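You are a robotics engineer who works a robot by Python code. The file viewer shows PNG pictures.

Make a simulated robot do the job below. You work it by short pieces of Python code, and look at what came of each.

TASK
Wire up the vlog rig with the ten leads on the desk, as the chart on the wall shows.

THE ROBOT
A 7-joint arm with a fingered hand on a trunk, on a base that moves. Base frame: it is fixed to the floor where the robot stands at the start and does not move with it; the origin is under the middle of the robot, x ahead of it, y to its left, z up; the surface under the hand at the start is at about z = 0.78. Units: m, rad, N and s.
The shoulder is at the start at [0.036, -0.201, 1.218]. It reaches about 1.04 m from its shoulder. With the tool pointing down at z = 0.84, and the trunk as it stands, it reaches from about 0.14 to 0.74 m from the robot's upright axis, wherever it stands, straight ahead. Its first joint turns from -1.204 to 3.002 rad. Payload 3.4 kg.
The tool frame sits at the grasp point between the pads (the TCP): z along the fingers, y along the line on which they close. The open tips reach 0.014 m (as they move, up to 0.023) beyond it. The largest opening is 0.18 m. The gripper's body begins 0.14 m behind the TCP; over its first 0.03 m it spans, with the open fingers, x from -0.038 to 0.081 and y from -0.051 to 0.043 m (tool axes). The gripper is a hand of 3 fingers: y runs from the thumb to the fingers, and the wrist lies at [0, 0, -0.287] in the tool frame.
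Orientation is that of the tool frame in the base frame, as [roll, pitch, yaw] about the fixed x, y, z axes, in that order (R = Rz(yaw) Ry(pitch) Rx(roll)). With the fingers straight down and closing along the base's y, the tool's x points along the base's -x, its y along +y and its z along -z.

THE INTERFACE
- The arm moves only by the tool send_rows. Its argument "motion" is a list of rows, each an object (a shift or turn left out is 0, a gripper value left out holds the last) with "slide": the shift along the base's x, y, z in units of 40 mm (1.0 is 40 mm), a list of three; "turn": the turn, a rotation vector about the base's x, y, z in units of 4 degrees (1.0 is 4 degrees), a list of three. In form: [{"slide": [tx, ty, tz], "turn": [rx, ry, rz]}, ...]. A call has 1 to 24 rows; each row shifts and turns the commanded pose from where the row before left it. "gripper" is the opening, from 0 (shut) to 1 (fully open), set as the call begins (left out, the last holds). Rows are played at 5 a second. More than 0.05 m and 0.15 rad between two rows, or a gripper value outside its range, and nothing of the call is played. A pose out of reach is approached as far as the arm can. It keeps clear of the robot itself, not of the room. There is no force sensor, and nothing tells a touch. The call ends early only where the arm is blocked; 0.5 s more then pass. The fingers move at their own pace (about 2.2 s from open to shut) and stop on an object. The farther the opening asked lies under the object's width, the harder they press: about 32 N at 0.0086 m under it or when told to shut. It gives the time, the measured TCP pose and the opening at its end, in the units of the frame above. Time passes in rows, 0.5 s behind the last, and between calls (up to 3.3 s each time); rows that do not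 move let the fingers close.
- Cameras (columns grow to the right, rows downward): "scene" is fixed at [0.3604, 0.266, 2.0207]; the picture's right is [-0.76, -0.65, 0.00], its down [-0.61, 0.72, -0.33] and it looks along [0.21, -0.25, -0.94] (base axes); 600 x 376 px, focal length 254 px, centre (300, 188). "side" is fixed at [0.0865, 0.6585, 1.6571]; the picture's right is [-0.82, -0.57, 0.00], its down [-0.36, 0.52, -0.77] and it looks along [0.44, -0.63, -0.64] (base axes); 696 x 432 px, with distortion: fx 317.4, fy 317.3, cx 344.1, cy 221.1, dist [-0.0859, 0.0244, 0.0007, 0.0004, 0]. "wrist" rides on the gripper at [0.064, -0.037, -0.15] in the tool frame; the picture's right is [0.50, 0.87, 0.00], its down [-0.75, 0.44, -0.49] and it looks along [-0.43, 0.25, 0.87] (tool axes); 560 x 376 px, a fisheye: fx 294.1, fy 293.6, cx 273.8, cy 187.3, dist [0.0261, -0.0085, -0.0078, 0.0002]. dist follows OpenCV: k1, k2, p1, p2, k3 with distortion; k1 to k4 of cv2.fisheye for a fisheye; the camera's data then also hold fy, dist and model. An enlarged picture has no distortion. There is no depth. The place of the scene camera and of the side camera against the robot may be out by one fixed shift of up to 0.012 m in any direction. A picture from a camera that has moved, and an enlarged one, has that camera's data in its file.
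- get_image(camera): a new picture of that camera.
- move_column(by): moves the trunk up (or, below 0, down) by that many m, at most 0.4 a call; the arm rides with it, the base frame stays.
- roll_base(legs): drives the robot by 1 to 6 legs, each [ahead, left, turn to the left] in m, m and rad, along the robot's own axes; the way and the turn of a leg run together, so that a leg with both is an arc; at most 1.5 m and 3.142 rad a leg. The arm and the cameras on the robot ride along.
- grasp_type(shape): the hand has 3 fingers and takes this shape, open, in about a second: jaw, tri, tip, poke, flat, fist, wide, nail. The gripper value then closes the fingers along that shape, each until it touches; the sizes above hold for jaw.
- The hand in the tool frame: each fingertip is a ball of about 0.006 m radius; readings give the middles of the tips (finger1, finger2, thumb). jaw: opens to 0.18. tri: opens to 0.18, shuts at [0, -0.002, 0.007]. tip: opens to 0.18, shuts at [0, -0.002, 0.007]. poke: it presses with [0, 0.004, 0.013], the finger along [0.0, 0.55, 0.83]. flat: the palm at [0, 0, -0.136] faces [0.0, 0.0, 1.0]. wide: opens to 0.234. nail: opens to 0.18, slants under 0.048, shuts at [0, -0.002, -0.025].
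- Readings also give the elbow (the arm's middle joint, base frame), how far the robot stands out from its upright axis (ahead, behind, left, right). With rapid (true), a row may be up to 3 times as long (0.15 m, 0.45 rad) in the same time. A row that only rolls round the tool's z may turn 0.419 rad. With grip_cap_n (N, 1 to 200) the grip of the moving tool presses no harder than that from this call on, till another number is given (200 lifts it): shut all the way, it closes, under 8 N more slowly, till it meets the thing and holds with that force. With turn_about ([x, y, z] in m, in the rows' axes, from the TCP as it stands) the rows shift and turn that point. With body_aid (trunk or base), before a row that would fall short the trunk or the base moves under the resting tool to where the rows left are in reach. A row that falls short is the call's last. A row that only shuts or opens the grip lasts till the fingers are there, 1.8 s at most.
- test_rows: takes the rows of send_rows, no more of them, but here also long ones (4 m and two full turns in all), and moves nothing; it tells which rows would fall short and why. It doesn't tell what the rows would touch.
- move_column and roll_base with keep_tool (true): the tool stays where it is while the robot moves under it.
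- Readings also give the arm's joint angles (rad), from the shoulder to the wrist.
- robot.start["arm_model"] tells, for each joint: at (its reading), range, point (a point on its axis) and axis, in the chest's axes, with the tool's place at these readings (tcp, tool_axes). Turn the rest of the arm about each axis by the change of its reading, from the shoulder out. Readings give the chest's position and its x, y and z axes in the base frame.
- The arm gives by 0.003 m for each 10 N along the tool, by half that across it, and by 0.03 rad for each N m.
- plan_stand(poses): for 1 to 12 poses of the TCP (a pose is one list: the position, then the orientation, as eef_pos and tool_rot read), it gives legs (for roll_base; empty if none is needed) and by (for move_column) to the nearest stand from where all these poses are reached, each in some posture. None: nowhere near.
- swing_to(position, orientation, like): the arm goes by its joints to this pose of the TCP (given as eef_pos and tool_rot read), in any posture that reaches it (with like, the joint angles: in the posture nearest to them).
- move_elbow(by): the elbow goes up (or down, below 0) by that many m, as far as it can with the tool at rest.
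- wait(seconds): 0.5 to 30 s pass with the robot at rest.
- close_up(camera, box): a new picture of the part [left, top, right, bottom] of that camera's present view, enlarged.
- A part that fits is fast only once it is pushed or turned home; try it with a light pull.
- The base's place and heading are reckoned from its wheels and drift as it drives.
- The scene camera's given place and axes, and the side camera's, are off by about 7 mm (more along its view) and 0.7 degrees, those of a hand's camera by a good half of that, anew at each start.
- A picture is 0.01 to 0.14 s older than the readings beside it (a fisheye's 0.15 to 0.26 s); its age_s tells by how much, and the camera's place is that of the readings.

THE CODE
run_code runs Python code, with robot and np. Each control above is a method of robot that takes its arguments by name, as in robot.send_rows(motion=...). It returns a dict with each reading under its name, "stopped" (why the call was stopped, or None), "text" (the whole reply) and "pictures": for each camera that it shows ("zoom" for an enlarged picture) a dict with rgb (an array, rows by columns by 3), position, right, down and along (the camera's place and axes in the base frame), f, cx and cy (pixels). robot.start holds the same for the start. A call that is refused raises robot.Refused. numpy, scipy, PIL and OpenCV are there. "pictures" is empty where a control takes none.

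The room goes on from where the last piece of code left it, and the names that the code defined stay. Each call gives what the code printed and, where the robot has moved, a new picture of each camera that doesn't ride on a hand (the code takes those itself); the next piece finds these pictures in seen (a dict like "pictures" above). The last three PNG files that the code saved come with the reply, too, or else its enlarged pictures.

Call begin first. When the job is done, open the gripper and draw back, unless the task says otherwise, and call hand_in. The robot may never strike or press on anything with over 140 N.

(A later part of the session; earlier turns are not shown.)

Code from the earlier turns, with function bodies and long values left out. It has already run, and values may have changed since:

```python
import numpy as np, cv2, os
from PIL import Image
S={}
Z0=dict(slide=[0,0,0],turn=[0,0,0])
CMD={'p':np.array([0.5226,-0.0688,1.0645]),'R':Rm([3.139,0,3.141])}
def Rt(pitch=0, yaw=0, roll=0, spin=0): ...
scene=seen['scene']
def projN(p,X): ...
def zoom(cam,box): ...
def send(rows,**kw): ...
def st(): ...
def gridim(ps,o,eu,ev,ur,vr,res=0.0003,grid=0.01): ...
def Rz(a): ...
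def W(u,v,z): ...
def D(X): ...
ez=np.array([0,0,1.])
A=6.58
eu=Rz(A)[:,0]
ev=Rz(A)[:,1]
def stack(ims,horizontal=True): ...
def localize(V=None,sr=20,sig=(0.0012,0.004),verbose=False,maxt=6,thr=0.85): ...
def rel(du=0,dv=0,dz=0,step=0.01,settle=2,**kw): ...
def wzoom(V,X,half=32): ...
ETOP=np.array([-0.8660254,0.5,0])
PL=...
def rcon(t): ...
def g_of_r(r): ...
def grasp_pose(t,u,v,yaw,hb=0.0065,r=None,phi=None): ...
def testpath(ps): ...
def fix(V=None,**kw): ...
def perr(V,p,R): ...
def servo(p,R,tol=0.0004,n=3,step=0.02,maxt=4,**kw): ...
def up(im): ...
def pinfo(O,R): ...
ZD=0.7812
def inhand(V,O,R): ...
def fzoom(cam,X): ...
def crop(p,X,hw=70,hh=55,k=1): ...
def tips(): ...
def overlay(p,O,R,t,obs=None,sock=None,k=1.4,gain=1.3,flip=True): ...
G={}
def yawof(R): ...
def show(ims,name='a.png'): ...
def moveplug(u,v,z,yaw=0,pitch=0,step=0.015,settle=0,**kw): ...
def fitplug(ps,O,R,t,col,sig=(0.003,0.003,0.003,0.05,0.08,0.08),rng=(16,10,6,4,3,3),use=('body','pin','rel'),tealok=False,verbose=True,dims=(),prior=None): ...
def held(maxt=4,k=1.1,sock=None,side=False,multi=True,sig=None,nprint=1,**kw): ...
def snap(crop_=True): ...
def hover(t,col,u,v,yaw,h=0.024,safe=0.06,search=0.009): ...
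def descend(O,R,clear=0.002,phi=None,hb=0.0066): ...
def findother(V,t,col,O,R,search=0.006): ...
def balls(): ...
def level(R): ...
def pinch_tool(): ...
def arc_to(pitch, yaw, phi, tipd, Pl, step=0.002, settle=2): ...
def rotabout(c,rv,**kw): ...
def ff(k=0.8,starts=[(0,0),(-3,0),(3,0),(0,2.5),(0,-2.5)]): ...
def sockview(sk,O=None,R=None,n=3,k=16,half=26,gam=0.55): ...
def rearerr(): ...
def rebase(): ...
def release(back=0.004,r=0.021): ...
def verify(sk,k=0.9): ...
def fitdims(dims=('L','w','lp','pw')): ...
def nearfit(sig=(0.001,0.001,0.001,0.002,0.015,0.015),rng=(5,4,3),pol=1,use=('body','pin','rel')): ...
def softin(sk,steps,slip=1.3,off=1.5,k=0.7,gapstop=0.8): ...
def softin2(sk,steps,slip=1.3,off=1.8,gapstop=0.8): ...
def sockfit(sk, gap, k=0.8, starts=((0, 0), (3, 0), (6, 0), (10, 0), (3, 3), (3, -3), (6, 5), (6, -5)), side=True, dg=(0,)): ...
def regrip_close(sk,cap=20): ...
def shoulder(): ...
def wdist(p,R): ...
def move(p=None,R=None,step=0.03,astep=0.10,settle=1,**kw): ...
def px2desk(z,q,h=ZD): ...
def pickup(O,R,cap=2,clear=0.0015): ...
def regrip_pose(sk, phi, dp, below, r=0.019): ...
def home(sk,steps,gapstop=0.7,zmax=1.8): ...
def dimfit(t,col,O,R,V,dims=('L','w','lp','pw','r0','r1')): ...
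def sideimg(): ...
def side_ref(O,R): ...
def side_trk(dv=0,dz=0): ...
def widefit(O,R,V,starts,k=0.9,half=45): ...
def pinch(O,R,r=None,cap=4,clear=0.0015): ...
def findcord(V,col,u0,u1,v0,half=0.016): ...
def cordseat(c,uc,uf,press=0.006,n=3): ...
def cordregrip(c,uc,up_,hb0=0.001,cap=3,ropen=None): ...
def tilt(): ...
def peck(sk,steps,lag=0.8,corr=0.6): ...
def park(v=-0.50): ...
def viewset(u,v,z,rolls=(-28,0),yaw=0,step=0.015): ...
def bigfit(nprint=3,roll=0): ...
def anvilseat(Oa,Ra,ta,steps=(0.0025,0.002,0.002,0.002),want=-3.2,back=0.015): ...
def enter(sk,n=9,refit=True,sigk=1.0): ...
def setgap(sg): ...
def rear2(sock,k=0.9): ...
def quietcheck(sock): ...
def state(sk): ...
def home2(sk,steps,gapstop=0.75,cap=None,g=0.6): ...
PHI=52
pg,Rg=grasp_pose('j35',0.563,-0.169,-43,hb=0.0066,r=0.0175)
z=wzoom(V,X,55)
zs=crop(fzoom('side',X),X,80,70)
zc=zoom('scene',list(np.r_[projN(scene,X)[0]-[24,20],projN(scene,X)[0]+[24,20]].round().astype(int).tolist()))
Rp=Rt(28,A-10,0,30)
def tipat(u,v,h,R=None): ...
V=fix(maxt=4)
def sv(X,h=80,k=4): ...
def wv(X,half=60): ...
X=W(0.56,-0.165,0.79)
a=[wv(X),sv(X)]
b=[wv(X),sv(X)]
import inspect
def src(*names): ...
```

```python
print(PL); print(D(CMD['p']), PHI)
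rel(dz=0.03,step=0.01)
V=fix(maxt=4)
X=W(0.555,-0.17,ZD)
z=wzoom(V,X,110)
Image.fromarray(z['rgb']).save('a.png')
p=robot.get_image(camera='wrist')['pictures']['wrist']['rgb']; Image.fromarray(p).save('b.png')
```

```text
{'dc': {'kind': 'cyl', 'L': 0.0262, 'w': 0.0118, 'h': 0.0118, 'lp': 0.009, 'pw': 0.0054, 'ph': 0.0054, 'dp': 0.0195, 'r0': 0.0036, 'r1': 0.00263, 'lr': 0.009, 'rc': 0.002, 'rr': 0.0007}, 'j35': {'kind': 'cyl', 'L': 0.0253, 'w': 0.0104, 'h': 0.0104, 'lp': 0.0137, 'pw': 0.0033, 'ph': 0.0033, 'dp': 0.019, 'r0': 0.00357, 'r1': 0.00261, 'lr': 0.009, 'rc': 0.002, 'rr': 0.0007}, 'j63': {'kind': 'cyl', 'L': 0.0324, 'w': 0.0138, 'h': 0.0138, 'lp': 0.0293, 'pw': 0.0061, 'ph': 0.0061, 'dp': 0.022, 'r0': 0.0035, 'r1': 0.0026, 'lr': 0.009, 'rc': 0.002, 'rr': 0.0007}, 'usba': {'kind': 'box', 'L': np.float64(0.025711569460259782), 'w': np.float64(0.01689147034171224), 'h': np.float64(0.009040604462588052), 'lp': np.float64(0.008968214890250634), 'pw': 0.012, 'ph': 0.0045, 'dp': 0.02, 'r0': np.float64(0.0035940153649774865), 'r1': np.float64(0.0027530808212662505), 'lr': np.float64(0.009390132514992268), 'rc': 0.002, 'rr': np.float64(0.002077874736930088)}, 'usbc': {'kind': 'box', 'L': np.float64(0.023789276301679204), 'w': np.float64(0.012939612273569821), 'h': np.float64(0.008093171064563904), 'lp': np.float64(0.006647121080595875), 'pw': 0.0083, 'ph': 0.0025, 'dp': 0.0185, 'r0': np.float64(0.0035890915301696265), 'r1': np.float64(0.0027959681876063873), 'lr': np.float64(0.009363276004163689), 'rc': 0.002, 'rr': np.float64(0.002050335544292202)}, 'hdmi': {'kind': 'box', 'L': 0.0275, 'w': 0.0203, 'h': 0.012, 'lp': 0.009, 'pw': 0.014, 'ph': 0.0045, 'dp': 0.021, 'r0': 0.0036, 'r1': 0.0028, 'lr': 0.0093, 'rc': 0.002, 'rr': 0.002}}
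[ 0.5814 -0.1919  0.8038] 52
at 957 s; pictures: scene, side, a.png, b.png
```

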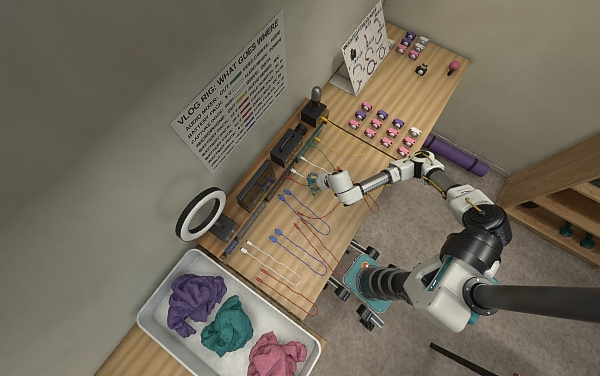

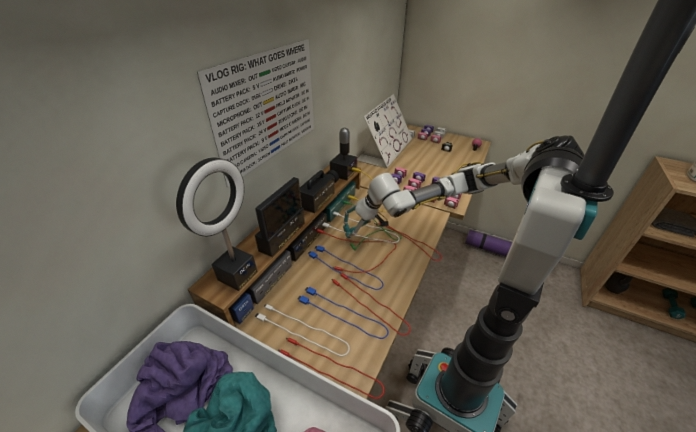

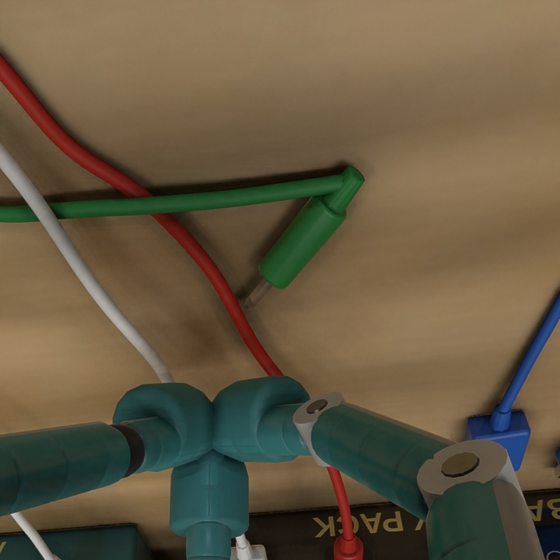

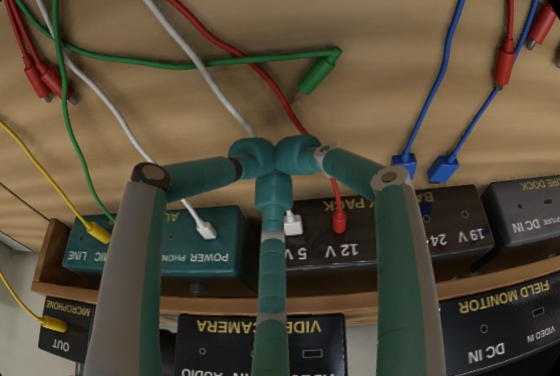

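```python
sk='cam.AUDIO'; PHI=55
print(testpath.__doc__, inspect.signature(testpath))
O,R,im=hover('j35','green',0.563,-0.169,-45,safe=0.04)
Image.fromarray(im).save('a.png')
V=fix(maxt=3); z=wzoom(V,O-R[:,0]*0.02,80); Image.fromarray(z['rgb']).save('b.png')
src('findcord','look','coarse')
```

```text
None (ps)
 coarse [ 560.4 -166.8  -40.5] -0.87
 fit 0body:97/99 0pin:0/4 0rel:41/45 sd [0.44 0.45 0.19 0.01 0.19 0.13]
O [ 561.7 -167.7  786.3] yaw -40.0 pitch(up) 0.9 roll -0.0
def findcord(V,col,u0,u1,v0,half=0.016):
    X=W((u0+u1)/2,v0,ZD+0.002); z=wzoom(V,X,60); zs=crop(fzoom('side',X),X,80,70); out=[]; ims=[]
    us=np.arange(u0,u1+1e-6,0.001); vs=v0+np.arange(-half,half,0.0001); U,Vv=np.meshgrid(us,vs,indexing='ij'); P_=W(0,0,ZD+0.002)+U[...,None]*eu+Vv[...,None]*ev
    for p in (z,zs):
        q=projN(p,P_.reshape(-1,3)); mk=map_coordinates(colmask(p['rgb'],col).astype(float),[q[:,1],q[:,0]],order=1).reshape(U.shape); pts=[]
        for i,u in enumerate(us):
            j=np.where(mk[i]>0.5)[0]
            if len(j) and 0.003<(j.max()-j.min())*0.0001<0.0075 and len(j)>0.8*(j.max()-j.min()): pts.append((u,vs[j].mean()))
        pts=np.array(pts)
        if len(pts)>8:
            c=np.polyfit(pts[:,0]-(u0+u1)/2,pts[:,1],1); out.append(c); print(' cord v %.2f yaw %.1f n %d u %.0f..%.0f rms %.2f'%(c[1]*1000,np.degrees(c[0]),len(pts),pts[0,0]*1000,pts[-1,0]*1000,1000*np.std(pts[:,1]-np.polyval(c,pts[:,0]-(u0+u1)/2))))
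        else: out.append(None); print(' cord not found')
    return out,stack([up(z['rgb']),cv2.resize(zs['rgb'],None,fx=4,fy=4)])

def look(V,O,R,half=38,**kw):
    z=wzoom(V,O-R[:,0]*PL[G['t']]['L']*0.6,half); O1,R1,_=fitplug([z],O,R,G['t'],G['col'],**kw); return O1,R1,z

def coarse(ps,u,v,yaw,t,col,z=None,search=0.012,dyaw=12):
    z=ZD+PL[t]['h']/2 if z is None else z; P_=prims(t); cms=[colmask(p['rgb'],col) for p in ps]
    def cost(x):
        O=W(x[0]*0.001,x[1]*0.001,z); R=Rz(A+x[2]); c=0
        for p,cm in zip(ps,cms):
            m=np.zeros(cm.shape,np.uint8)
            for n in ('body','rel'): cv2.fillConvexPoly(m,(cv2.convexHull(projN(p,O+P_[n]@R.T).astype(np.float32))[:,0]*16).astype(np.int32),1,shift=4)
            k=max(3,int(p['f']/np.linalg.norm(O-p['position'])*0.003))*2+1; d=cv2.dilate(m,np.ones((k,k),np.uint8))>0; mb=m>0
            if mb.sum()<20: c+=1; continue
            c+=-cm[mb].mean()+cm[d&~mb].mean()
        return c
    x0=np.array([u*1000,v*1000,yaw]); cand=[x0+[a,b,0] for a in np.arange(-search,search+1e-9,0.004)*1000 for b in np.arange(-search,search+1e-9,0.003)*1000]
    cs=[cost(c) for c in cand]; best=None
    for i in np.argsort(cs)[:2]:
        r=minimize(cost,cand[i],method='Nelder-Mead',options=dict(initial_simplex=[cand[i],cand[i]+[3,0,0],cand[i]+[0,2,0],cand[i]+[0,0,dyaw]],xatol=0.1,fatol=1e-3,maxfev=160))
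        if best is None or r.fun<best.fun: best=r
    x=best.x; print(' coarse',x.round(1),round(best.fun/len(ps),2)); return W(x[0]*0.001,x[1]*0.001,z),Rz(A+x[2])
at 962 s; pictures: scene, side, a.png, b.png
```

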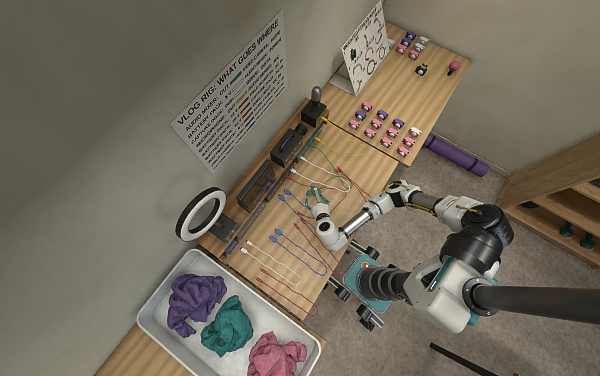

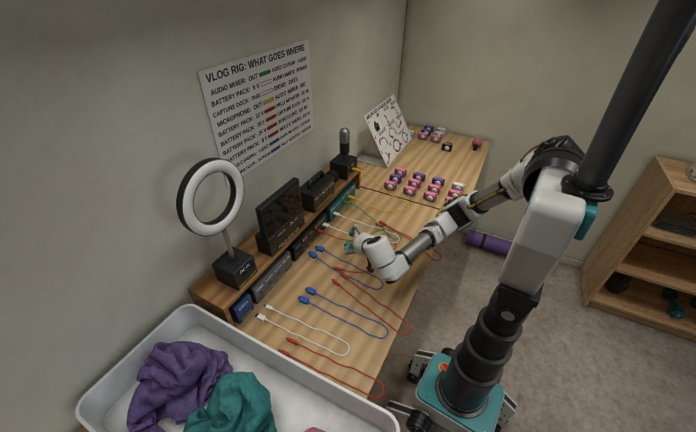

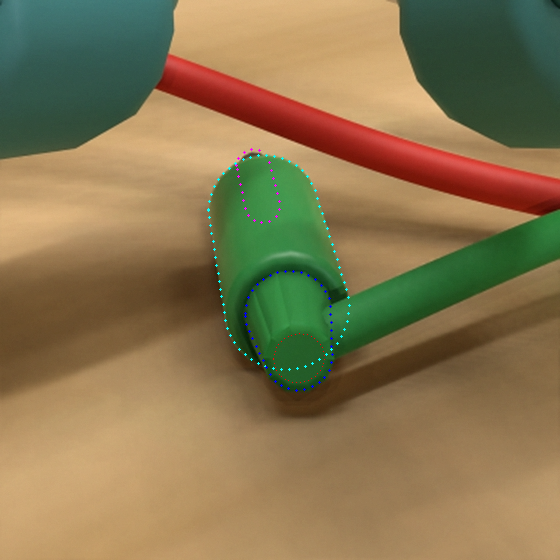

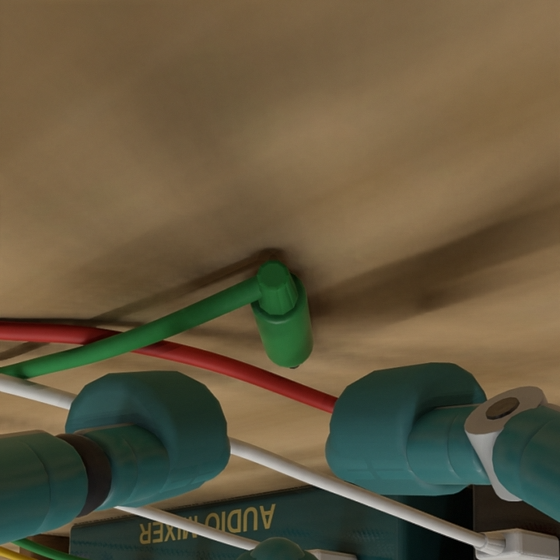

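```python
def ray(p,x,y,h):
    d=np.array(p['right'])*(x-p['cx'])/p['f']+np.array(p['down'])*(y-p['cy'])/p['f']+np.array(p['along']); o=np.array(p['position']); return o+d*(ZD+h-o[2])/d[2]
for x,y in [(250,292),(200,313),(150,335),(100,354)]:
    X=ray(z,x,y,0.005); print(((X-O)@R*1000).round(1))
for x,y in [(300,392),(250,373),(200,357)]:
    X=ray(z,x,y,0.002); print('red',((X-O)@R*1000).round(1))
print(tips(), ETOP)
```

```text
[-28.2  -4.6   0.4]
[-18.6 -15.5   0.2]
[ -7.  -28.    0.1]
[  4.4 -41.9  -0.1]
red [46.8 -0.9 -3.8]
red [ 29.6 -12.   -3.5]
red [ 16.7 -22.   -3.3]
[18.2 17.2 18.6] [-0.866  0.5    0.   ]
at 962 s; pictures: none, as the robot has not moved
```

```python
PL['j35']['dp']=0.006
try:
    a=descend(O,R,clear=0.0015)
finally: PL['j35']['dp']=0.019
c=G['O']-G['R'][:,0]*0.025; p0=CMD['p'].copy()+ez*0.0008; R0=CMD['R'].copy()
for an in (10,20,30,40):
    Q=Rz(an); move(c+Q@(p0-c),Q@R0,step=0.003,astep=0.05,settle=0)
send([Z0]*2); b=snap()
send([Z0],gripper=g_of_r(rcon('j35')+0.0045)); rel(dz=0.024,step=0.008)
Od=D(c+Rz(A-3)[:,0]*0.025)
O,R,im=hover('j35','green',Od[0],Od[1],-3,safe=0.03)
Image.fromarray(stack([a,b,im])).save('a.png')
```

```text
servo [-0.49  0.51  0.35] [ 0.2  -0.25 -0.26] 72
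 servo [ 0.52 -0.49  0.19] [-0.42 -0.03  0.33] 78
 servo [-0.04  0.33 -0.59] [ 0.31 -0.03 -0.12] 75
 down (array([-0.56, -0.45,  0.11]), array([ 0.24,  0.  , -0.01])) [14.7 15.4 14.4]
 fit 0body:114/116 0rel:38/45 sd [0.38 0.32 0.09 0.01 0.14 0.1 ]
O [ 561.9 -167.9  786.1] yaw -40.4 pitch(up) 0.7 roll 0.0
973.2 sides [14.7 14.7] top 15.4 z [7.  7.5 7.4] 0.0171
 coarse [ 576.6 -164.5  -26.7] -0.82
 fit 0body:96/100 0pin:17/19 0rel:24/27 sd [0.67 0.09 0.2  0.01 0.16 0.19]
O [ 577.6 -164.8  786.4] yaw -27.1 pitch(up) 0.6 roll 0.0
at 977 s; pictures: scene, side, a.png
```

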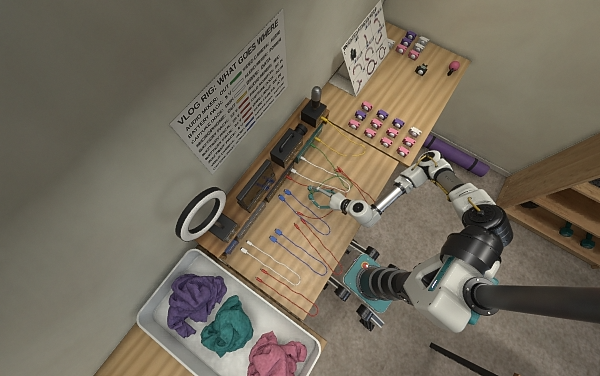

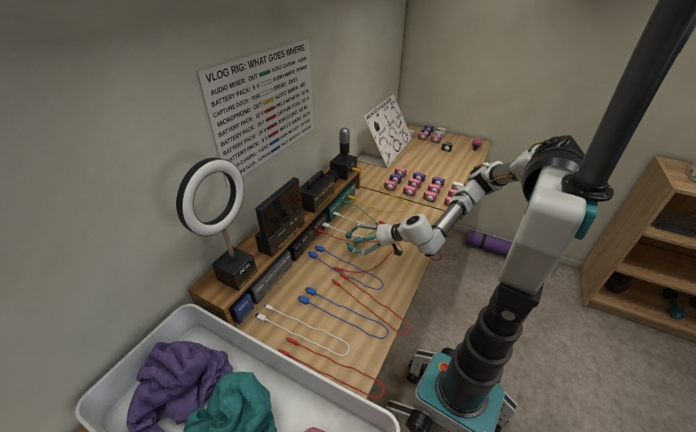

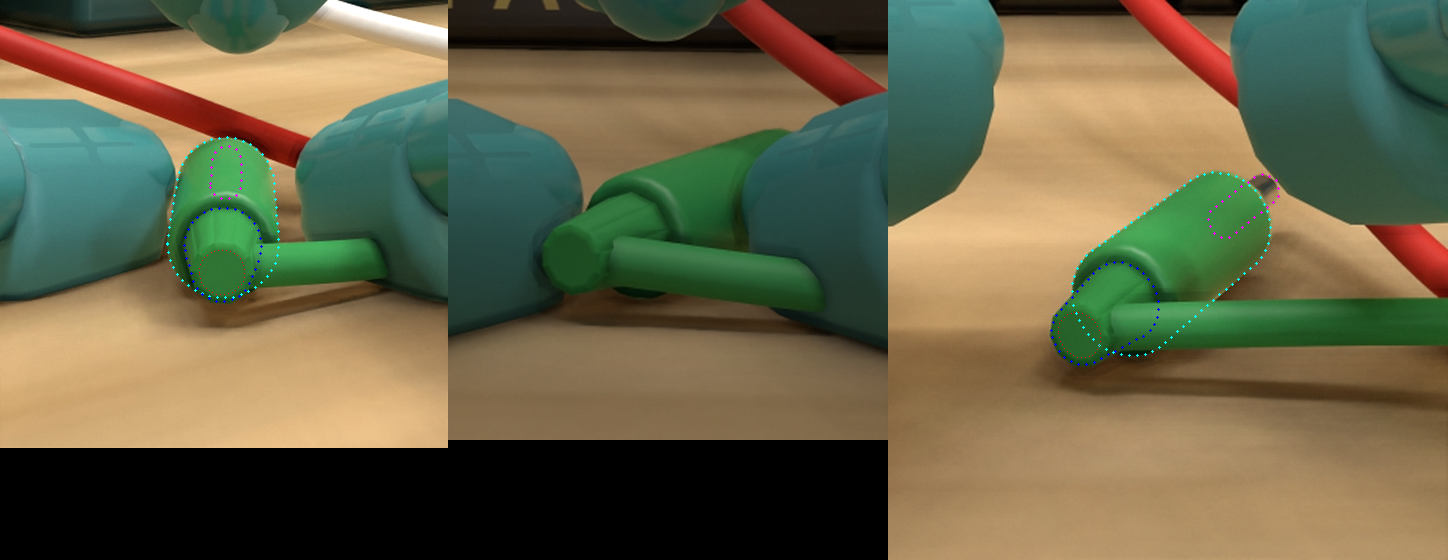

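```python
rel(dz=0.015)
V=fix(maxt=3); z=wzoom(V,W(0.555,-0.19,ZD),100)
im=gridim([z],W(0,0,ZD+0.004),-ev,-eu,(0.12,0.28),(-0.61,-0.50),res=0.0002,grid=0.01)
Image.fromarray(im).save('a.png'); Image.fromarray(up(z['rgb'])).save('b.png')
```

```text
at 978 s; pictures: scene, side, a.png, b.png
```

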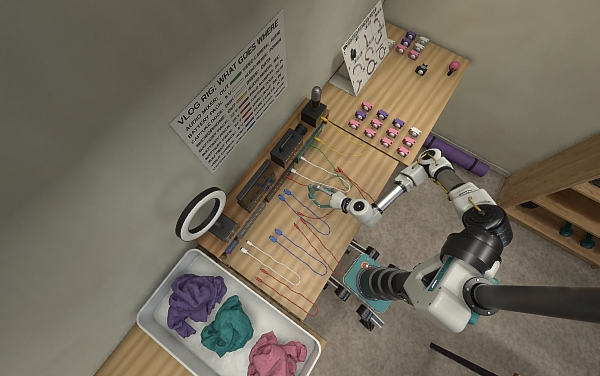

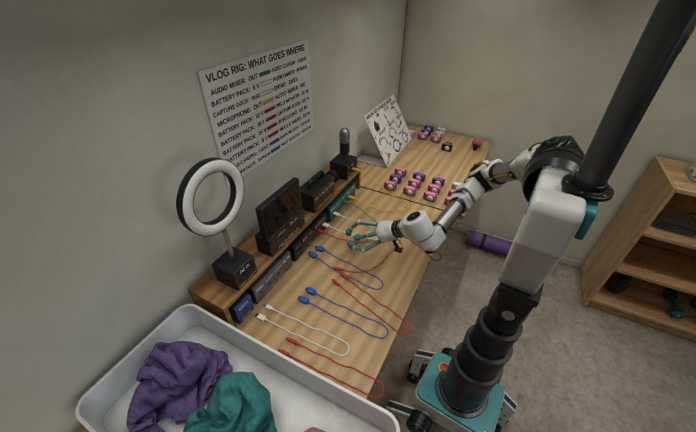

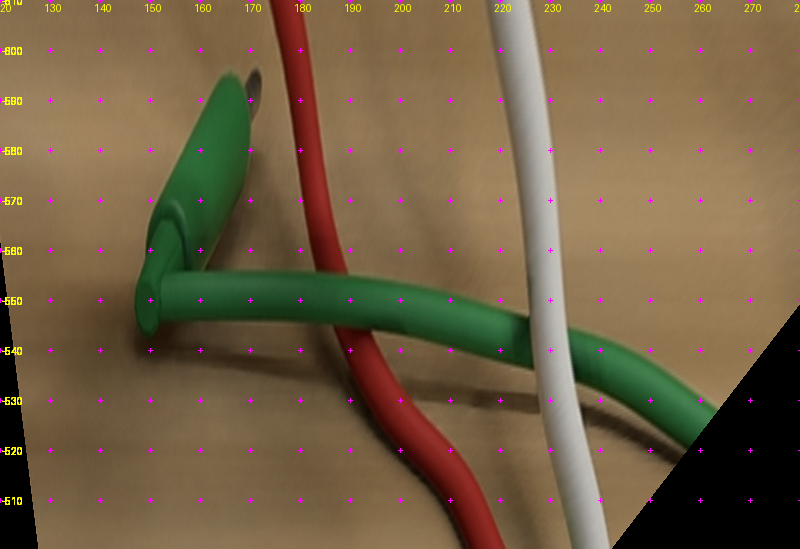

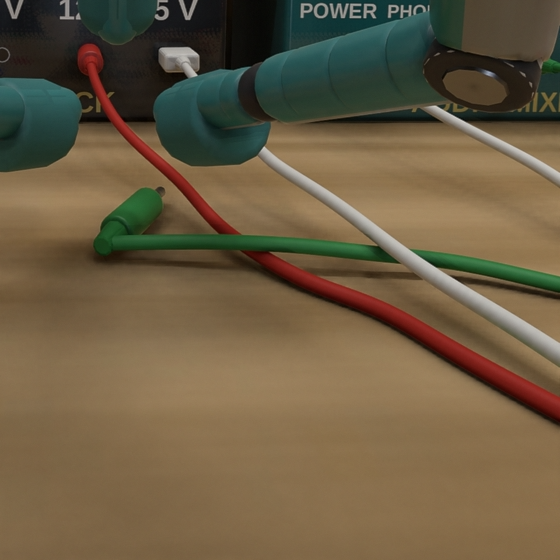

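```python
ro=rcon('j35')+0.003; send([Z0],gripper=g_of_r(ro))
Pn=D(O-R[:,0]*0.006); Rg=Rt(42,A-10,0,30); pg=W(Pn[0],Pn[1],ZD+0.0072)-Rg@(-ro/2*ETOP+np.array([0,0,0.007]))
move(pg+ez*0.025,Rg,step=0.012); V=servo(pg+ez*0.013,Rg,n=2,step=0.01,tol=0.001); V=servo(pg,Rg,n=1,step=0.005,tol=0.001); a=snap()
rel(dv=0.008,step=0.003,settle=0); rel(dv=0.008,step=0.003); b=snap(); rel(dv=-0.002,settle=0); rel(dz=0.024,step=0.008)
O,R,im=hover('j35','green',0.580,-0.149,5,safe=0.03)
Image.fromarray(stack([a,b,im])).save('a.png')
```

```text
servo [-0.8   0.1   3.81] [0.14 0.17 0.01] 81
 servo [-0.66  0.89 -0.34] [-0.22 -0.05  0.05] 79
 servo [ 1.13 -1.37  1.14] [-0.3  -0.16  0.01] 69
983.1 sides [17.  16.3] top 17.4 z [6.9 7.9 6.7] 0.0199
985.5 sides [17.  16.7] top 17.4 z [6.9 7.9 7.4] 0.0202
 coarse [ 578.5 -153.7  -11.4] -0.86
 fit 0body:88/98 0pin:15/15 0rel:32/35 sd [0.65 0.05 0.2  0.01 0.15 0.15]
O [ 578.8 -153.8  786.4] yaw -11.6 pitch(up) 0.4 roll 0.0
at 989 s; pictures: scene, side, a.png
```

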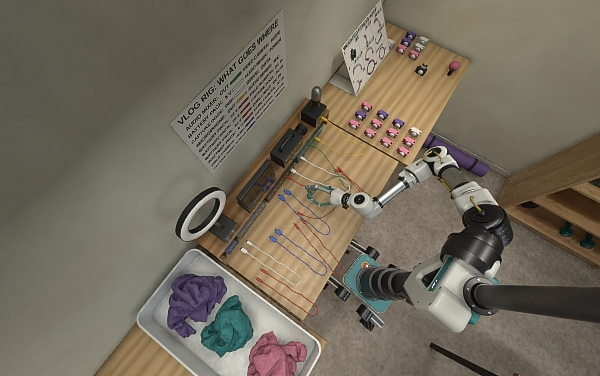

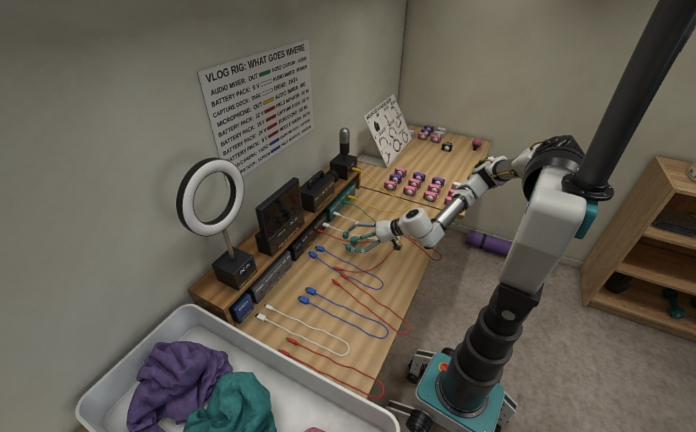

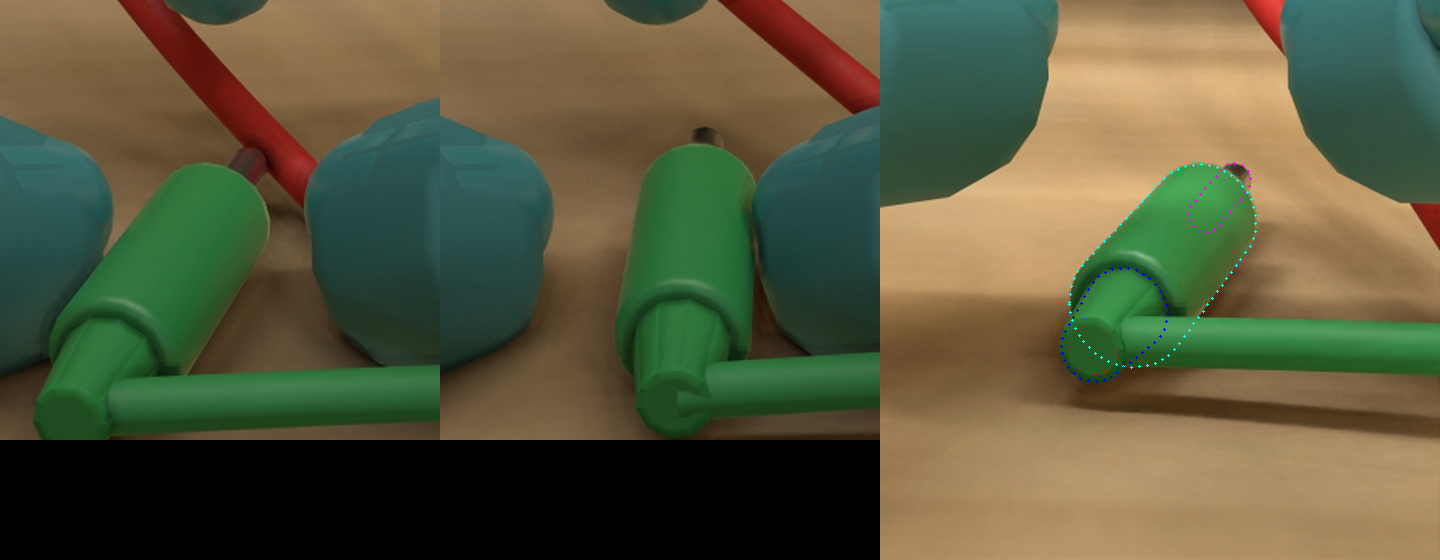

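```python
def nudge(O,R,dv,hy,dp=0.005,phi=42):
    t=G['t']; ro=rcon(t)+0.003; send([Z0],gripper=g_of_r(ro))
    Pn=D(O-R[:,0]*dp); Rg=Rt(phi,A+hy,0,30); pg=W(Pn[0],Pn[1],ZD+0.0072)-Rg@(-ro/2*ETOP+np.array([0,0,0.007]))
    move(pg+ez*0.025,Rg,step=0.012); V=servo(pg+ez*0.013,Rg,n=2,step=0.01,tol=0.001); V=servo(pg,Rg,n=1,step=0.005,tol=0.001); a=snap()
    n=Rz(A+hy)[:,1]; move(CMD['p']+n*dv,Rg,step=0.003,settle=2); b=snap(); move(CMD['p']-n*0.002*np.sign(dv),Rg,settle=0); rel(dz=0.024,step=0.008); return stack([a,b])
a=nudge(O,R,0.017,2)
O,R,im=hover('j35','green',0.579,-0.141,8,safe=0.03)
Image.fromarray(stack([a,im])).save('a.png')
```

```text
servo [0.31 1.11 0.63] [-0.14 -0.16  0.07] 84
 servo [ 0.27 -0.33 -0.05] [-0.15 -0.17  0.04] 83
 servo [-0.45 -0.01  0.29] [0.31 0.12 0.08] 83
994.8 sides [15.1 15.6] top 16.5 z [6.9 8.2 7.4] 0.0191
996.7 sides [15.1 15.6] top 16.5 z [6.9 8.2 7.4] 0.0207
 coarse [ 576.5 -138.5   16.4] -0.87
 fit 0body:105/106 0pin:0/4 0rel:37/40 sd [0.55 0.09 0.17 0.01 0.19 0.12]
O [ 577.4 -138.2  786.4] yaw 16.4 pitch(up) 0.9 roll -0.0
at 1002 s; pictures: scene, side, a.png
```

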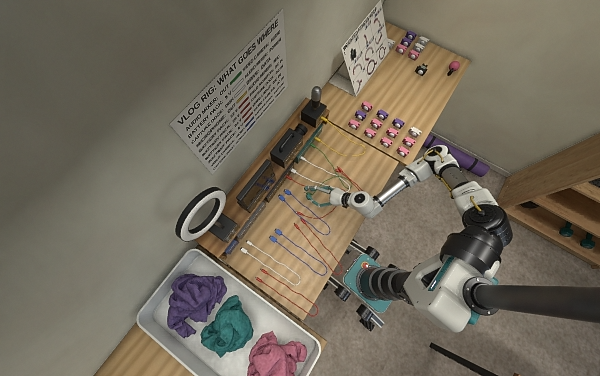

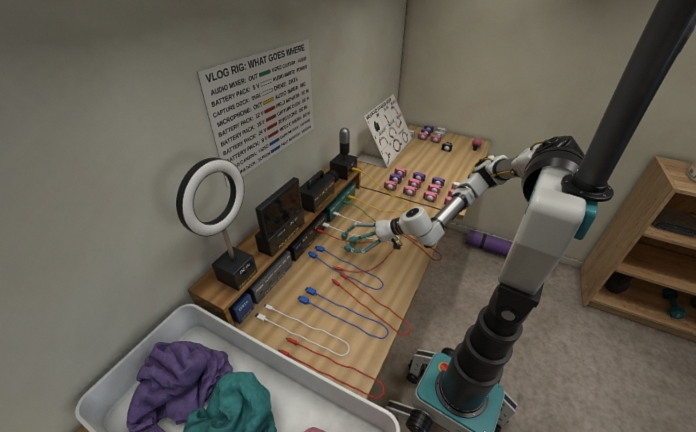

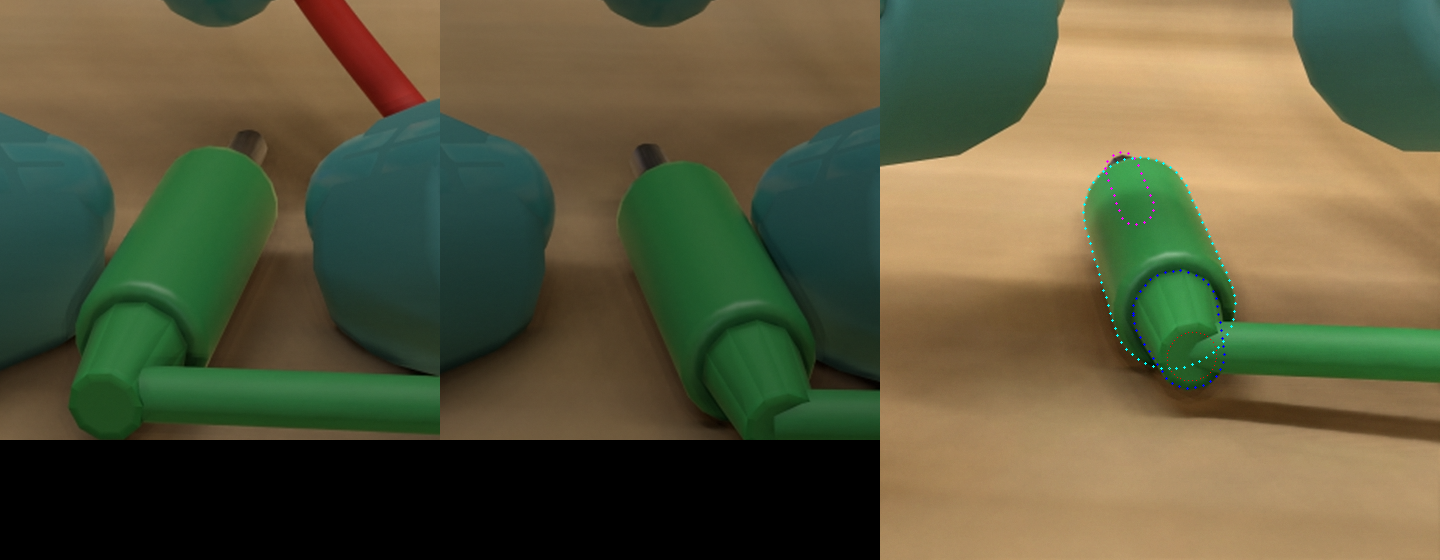

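```python
Og,Rg_=O.copy(),R.copy()
Oa,Ra,im=hover('dc','red',0.558,-0.032,-5,h=0.04,safe=0.05)
V=fix(maxt=3); z=wzoom(V,Oa-Ra[:,0]*0.02,90)
Image.fromarray(stack([im,up(z['rgb'])])).save('a.png')
```

```text
coarse [558.1 -27.9  10.3] -0.9
 fit 0body:140/150 0pin:1/3 0rel:21/25 sd [0.45 0.04 0.17 0.01 0.19 0.15]
O [558.3 -27.7 787.3] yaw 10.6 pitch(up) 0.2 roll -0.0
at 1006 s; pictures: scene, side, a.png
```

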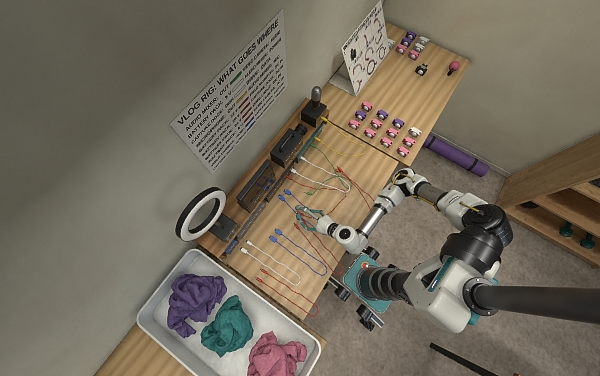

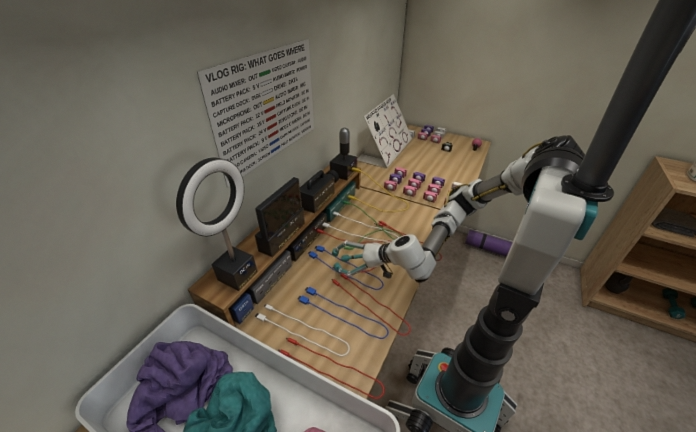

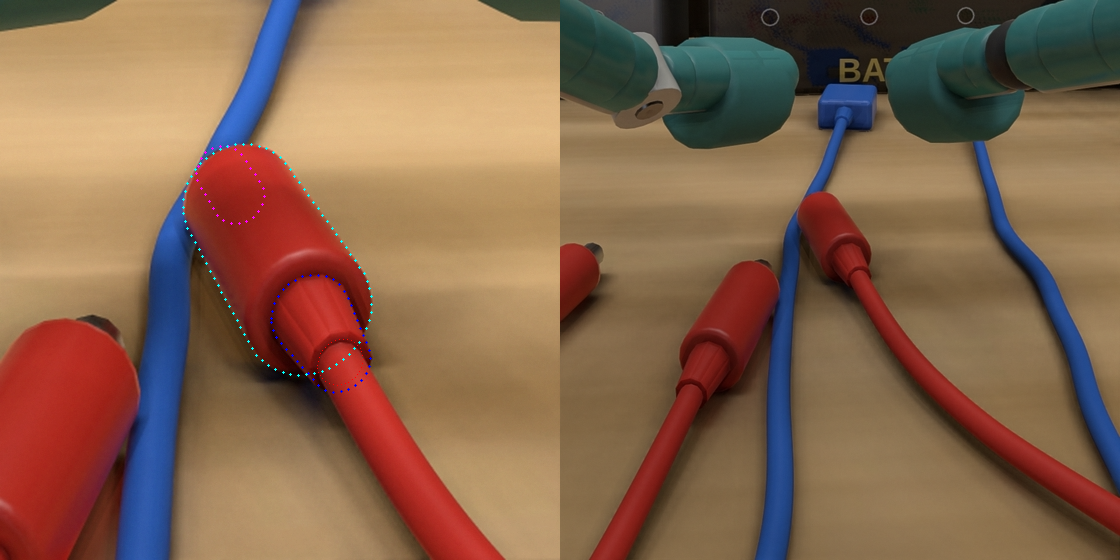

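```python
def carry_seat(Oa,Ra,ta='dc',cola='red',h=0.040):
    t=G['t']; yaw=yawof(Ra); Od=D(Oa)
    O,R=G['O'],G['R']; o=D(O); moveplug(o[0],o[1],ZD+h,yawof(R),step=0.012)
    moveplug(Od[0],Od[1],ZD+h,yaw,step=0.015,settle=2)
    c=held(side=True,k=0.7); balls()
    Oa,Ra,a=findother(G['V'],ta,cola,Oa,Ra,search=0.002)
    return Oa,Ra,stack([c,cv2.resize(a,None,fx=0.7,fy=0.7)])
O,R,im=hover('j35','green',0.5774,-0.1382,16.4,safe=0.04,search=0.004)
a=pinch(O,level(R),cap=2); Image.fromarray(a).save('a.png')
ft=(np.array(S['fingertips'])-G['H'][0])@G['H'][1]*1000
ok=tips()[[0,2]].mean()>11.3 and G['O'][2]>ZD+0.012
print('ok',ok)
if ok:
    Oa2,Ra2,b=carry_seat(Oa,Ra); Image.fromarray(b).save('b.png')
```

```text
coarse [ 576.4 -138.7   16.2] -0.86
 fit 0body:81/91 0pin:0/2 0rel:43/48 sd [0.63 0.19 0.19 0.01 0.19 0.12]
O [ 577.4 -138.4  786.4] yaw 16.3 pitch(up) 0.8 roll -0.0
 servo [-0.08  0.47  0.96] [-0.06  0.08 -0.  ] 87
 servo [ 0.04 -0.38 -0.15] [-0.12  0.08 -0.03] 80
 down (array([-0.59,  0.71,  0.47]), array([ 0.2 , -0.37, -0.03])) [14.9 15.8 14. ]
 fit 0body:106/106 0rel:39/47 sd [0.54 0.16 0.09 0.01 0.15 0.11]
O [ 577.7 -137.3  786.2] yaw 16.1 pitch(up) 0.5 roll 0.0
 fit 0body:44/45 0rel:36/42 sd [0.64 0.19 0.11 0.01 0.16 0.16]
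balls in plug frame [[-19.0, 11.8, 2.4], [-10.0, 1.0, 15.6], [-18.3, -9.5, 1.8]]
[12.6 10.7 11.2] [-0.57  0.55 -0.76]
1017.9 sc 272 O [ 578.3 -138.3  798.9] yaw 13.3 pitch(up) -1.3 roll -0.0 [12.6 10.7 11.2] n 79
balls in plug frame [[-19.6, 11.8, 2.5], [-10.9, 0.9, 15.8], [-19.1, -9.5, 2.0]]
ok True
1021.0 sc 256 O [559.2 -27.9 821.2] yaw 11.2 pitch(up) -4.8 roll 0.1 [12.6 10.7 11.2] n 76
balls in plug frame [[-20.2, 11.9, 3.2], [-12.6, 1.0, 17.2], [-19.8, -9.4, 2.7]]
 coarse [558.6 -28.   10.5] -0.89
 fit 0body:111/114 0rel:41/43 sd [0.51 0.14 0.17 0.01 0.19 0.13]
O [558.5 -28.1 787.2] yaw 10.4 pitch(up) 0.2 roll 0.0
at 1021 s; pictures: scene, side, a.png, b.png
```

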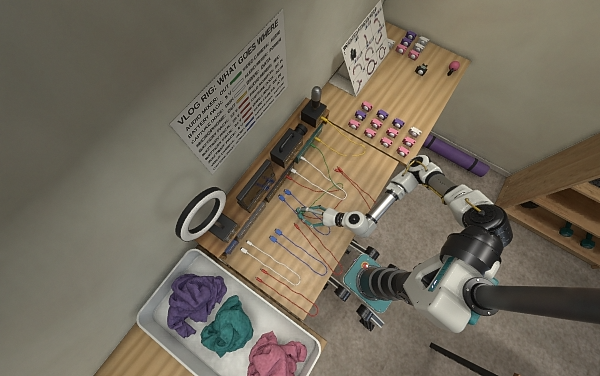

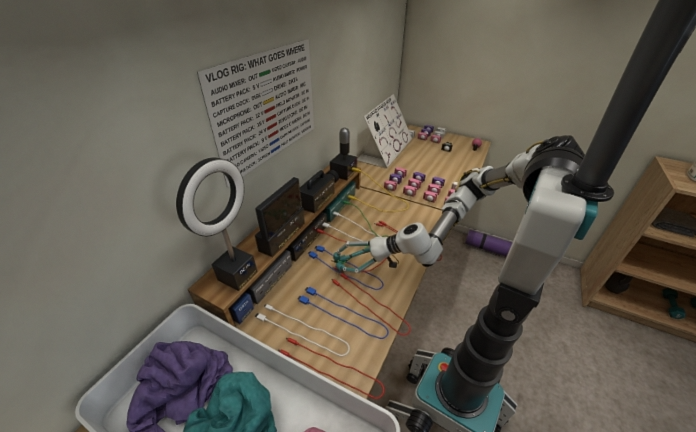

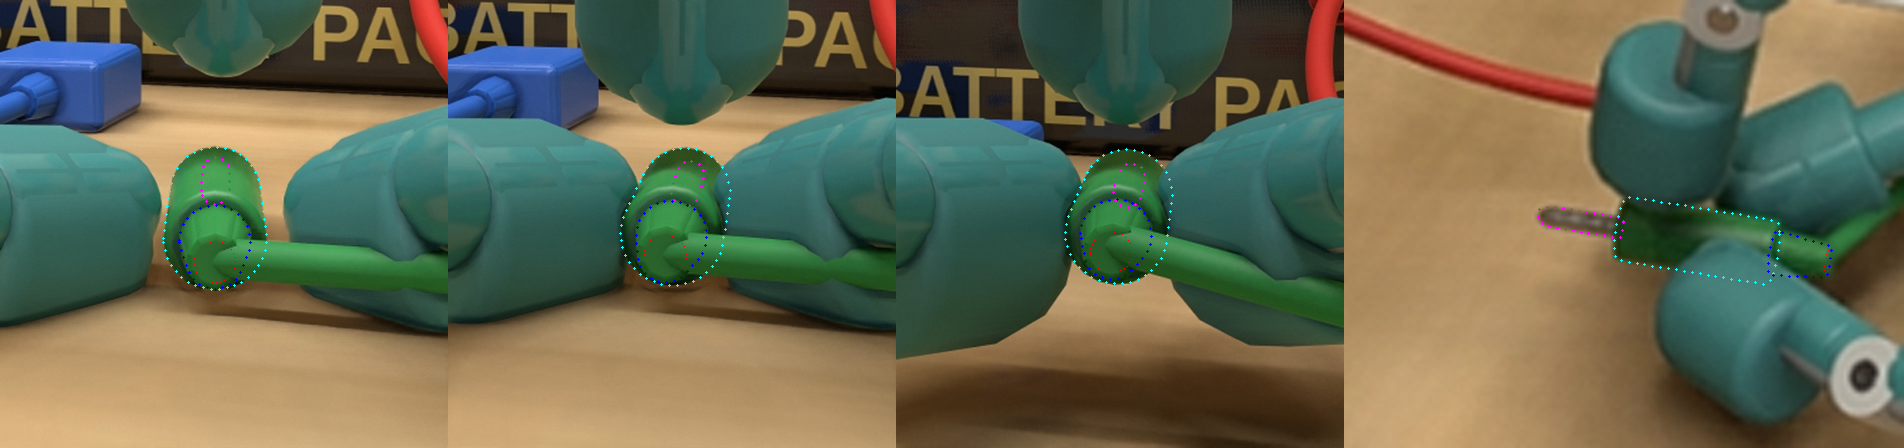

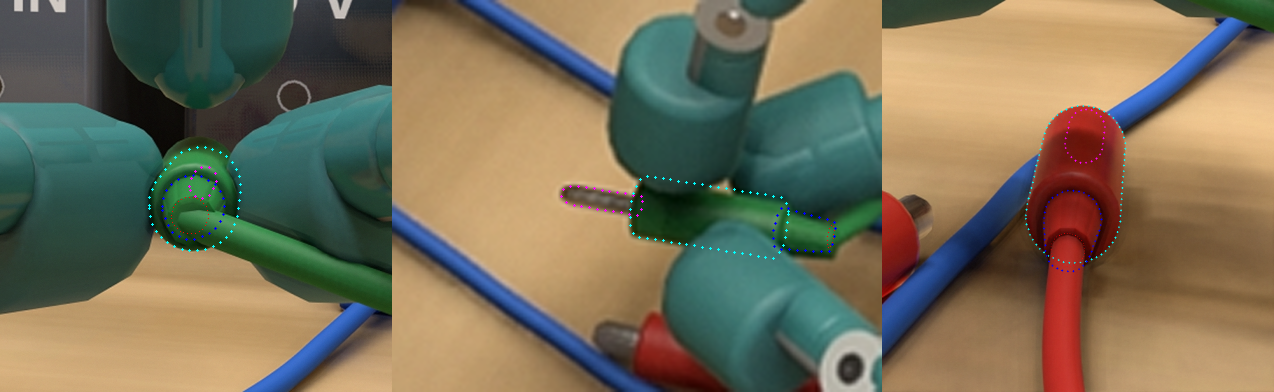

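```python
a=anvilseat(Oa2,Ra2,'dc',steps=(0.0025,0.002,0.002,0.002,0.0015))
Image.fromarray(a).save('a.png')
rel(dz=0.005,step=0.002,settle=0); rel(dz=0.02,step=0.006)
b=held(side=True); balls(); Image.fromarray(b).save('b.png')
```

```text
off anvil -0.57  h 1.94
1023.6 sides [12.6 11.2] top 10.7 z [7.2 6.7 7. ] 0.013
  hand sank 1.96 off anvil -0.63 pads at 1.9
1025.4 sides [11.2 11.2] top 10.7 z [6.8 6.7 7. ] 0.0127
  hand sank 3.42 off anvil -0.77 pads at 1.3
1026.3 sides [11.5 10.3] top 10.7 z [6.3 6.7 7. ] 0.0127
  hand sank 4.61 off anvil -0.98 pads at 0.3
1027.2 sides [11.1 10.9] top 10.7 z [5.9 6.7 6.8] 0.0127
  hand sank 6.44 off anvil -0.63 pads at -0.4
1028.1 sides [10.8 10.9] top 10.7 z [6.4 6.7 6.8] 0.0125
  hand sank 7.31 off anvil -0.04 pads at -0.9
1029.0 sides [11.   9.8] top 10.7 z [6.7 6.7 7. ] 0.0126
1031.3 sc 253 O [562.8 -27.5 816.8] yaw 12.4 pitch(up) -3.1 roll 0.2 [11.7 10.7 11.3] n 67
balls in plug frame [[-19.0, 10.6, -2.2], [-13.0, 0.1, 11.4], [-19.5, -10.3, -3.3]]
at 1031 s; pictures: scene, side, b.png
```

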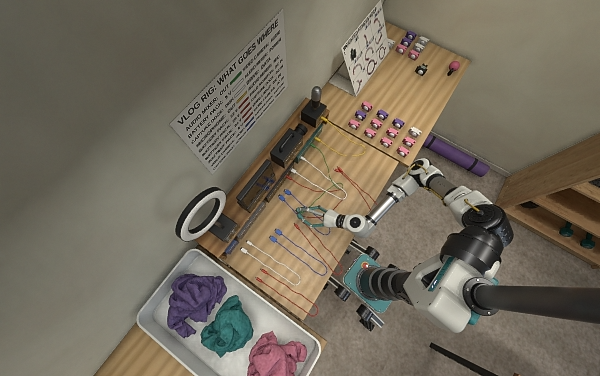

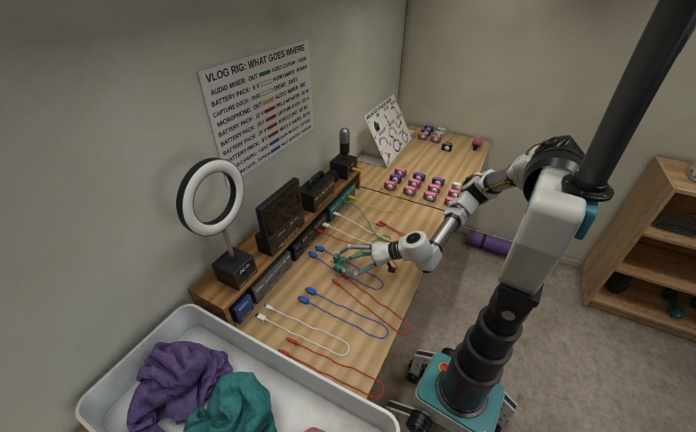

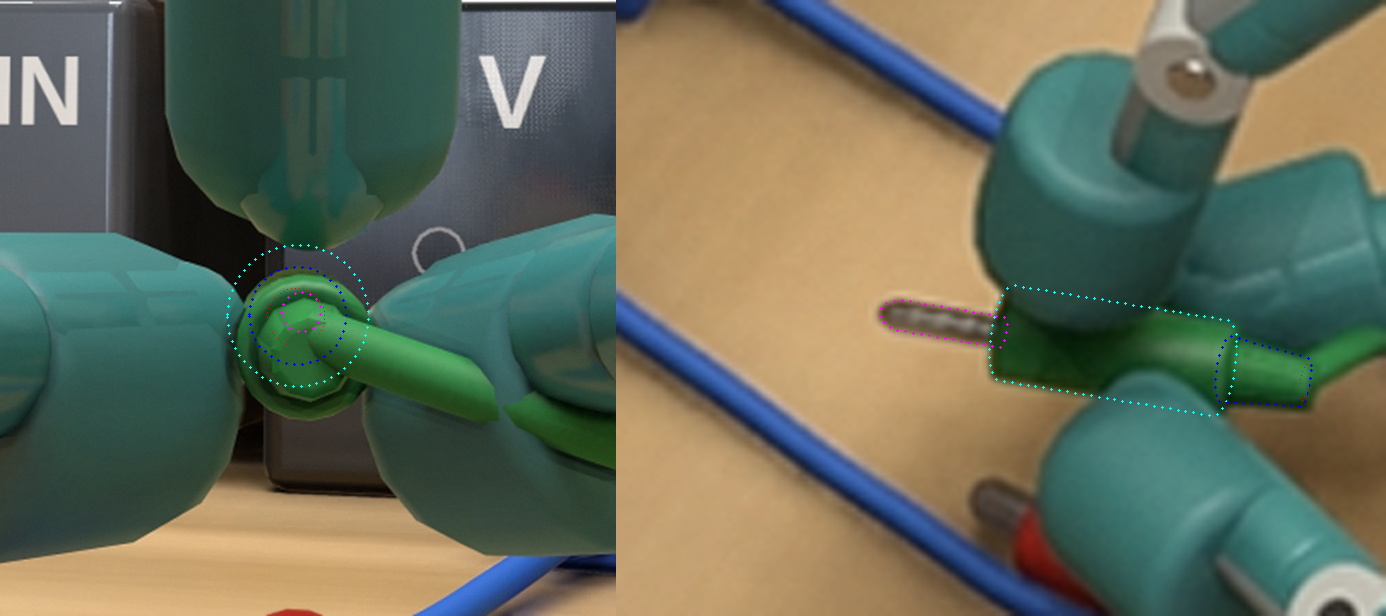

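```python
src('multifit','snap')
V=G['V']; O,R=G['O'],G['R']; z=G['z']; zs=G['zs']
O1,R1,_=fitplug([z,zs],O-ez*0.002-Rz(A+12)[:,1]*0.001,R,'j35','green',sig=(0.002,0.002,0.002,0.002,0.06,0.05),rng=(8,5,3,3))
print(pinfo(O1,R1)); G['H']=inhand(V,O1,R1); G['O'],G['R']=O1,R1; balls()
Oa3,Ra3,c=findother(V,'dc','red',Oa2,Ra2,search=0.004)
Image.fromarray(stack([overlay(z,O1,R1,'j35',k=1.0,gain=1.4),overlay(zs,O1,R1,'j35',k=5,flip=False),c])).save('b.png')
Image.fromarray(a).save('a.png')
```

```text
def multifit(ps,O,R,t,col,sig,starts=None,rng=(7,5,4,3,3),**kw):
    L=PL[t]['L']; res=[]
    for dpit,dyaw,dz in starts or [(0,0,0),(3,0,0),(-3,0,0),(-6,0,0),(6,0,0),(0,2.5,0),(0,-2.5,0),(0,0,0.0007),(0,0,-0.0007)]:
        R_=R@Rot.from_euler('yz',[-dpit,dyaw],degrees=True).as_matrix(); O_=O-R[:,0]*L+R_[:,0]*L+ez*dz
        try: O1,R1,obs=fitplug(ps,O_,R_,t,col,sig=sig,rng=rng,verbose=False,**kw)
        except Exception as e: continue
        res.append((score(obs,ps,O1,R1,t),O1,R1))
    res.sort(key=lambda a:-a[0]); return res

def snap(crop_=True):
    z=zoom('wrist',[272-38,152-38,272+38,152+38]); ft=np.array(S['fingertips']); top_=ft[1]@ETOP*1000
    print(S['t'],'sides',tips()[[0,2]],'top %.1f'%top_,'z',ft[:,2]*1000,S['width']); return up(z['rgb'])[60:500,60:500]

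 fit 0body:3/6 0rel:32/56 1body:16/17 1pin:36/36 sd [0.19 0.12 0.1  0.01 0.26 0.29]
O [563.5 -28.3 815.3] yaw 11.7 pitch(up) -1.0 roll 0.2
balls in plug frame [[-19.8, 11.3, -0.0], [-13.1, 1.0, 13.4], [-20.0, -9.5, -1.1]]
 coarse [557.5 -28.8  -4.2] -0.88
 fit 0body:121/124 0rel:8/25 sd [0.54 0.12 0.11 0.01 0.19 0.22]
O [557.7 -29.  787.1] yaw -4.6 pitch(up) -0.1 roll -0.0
at 1031 s; pictures: b.png
```

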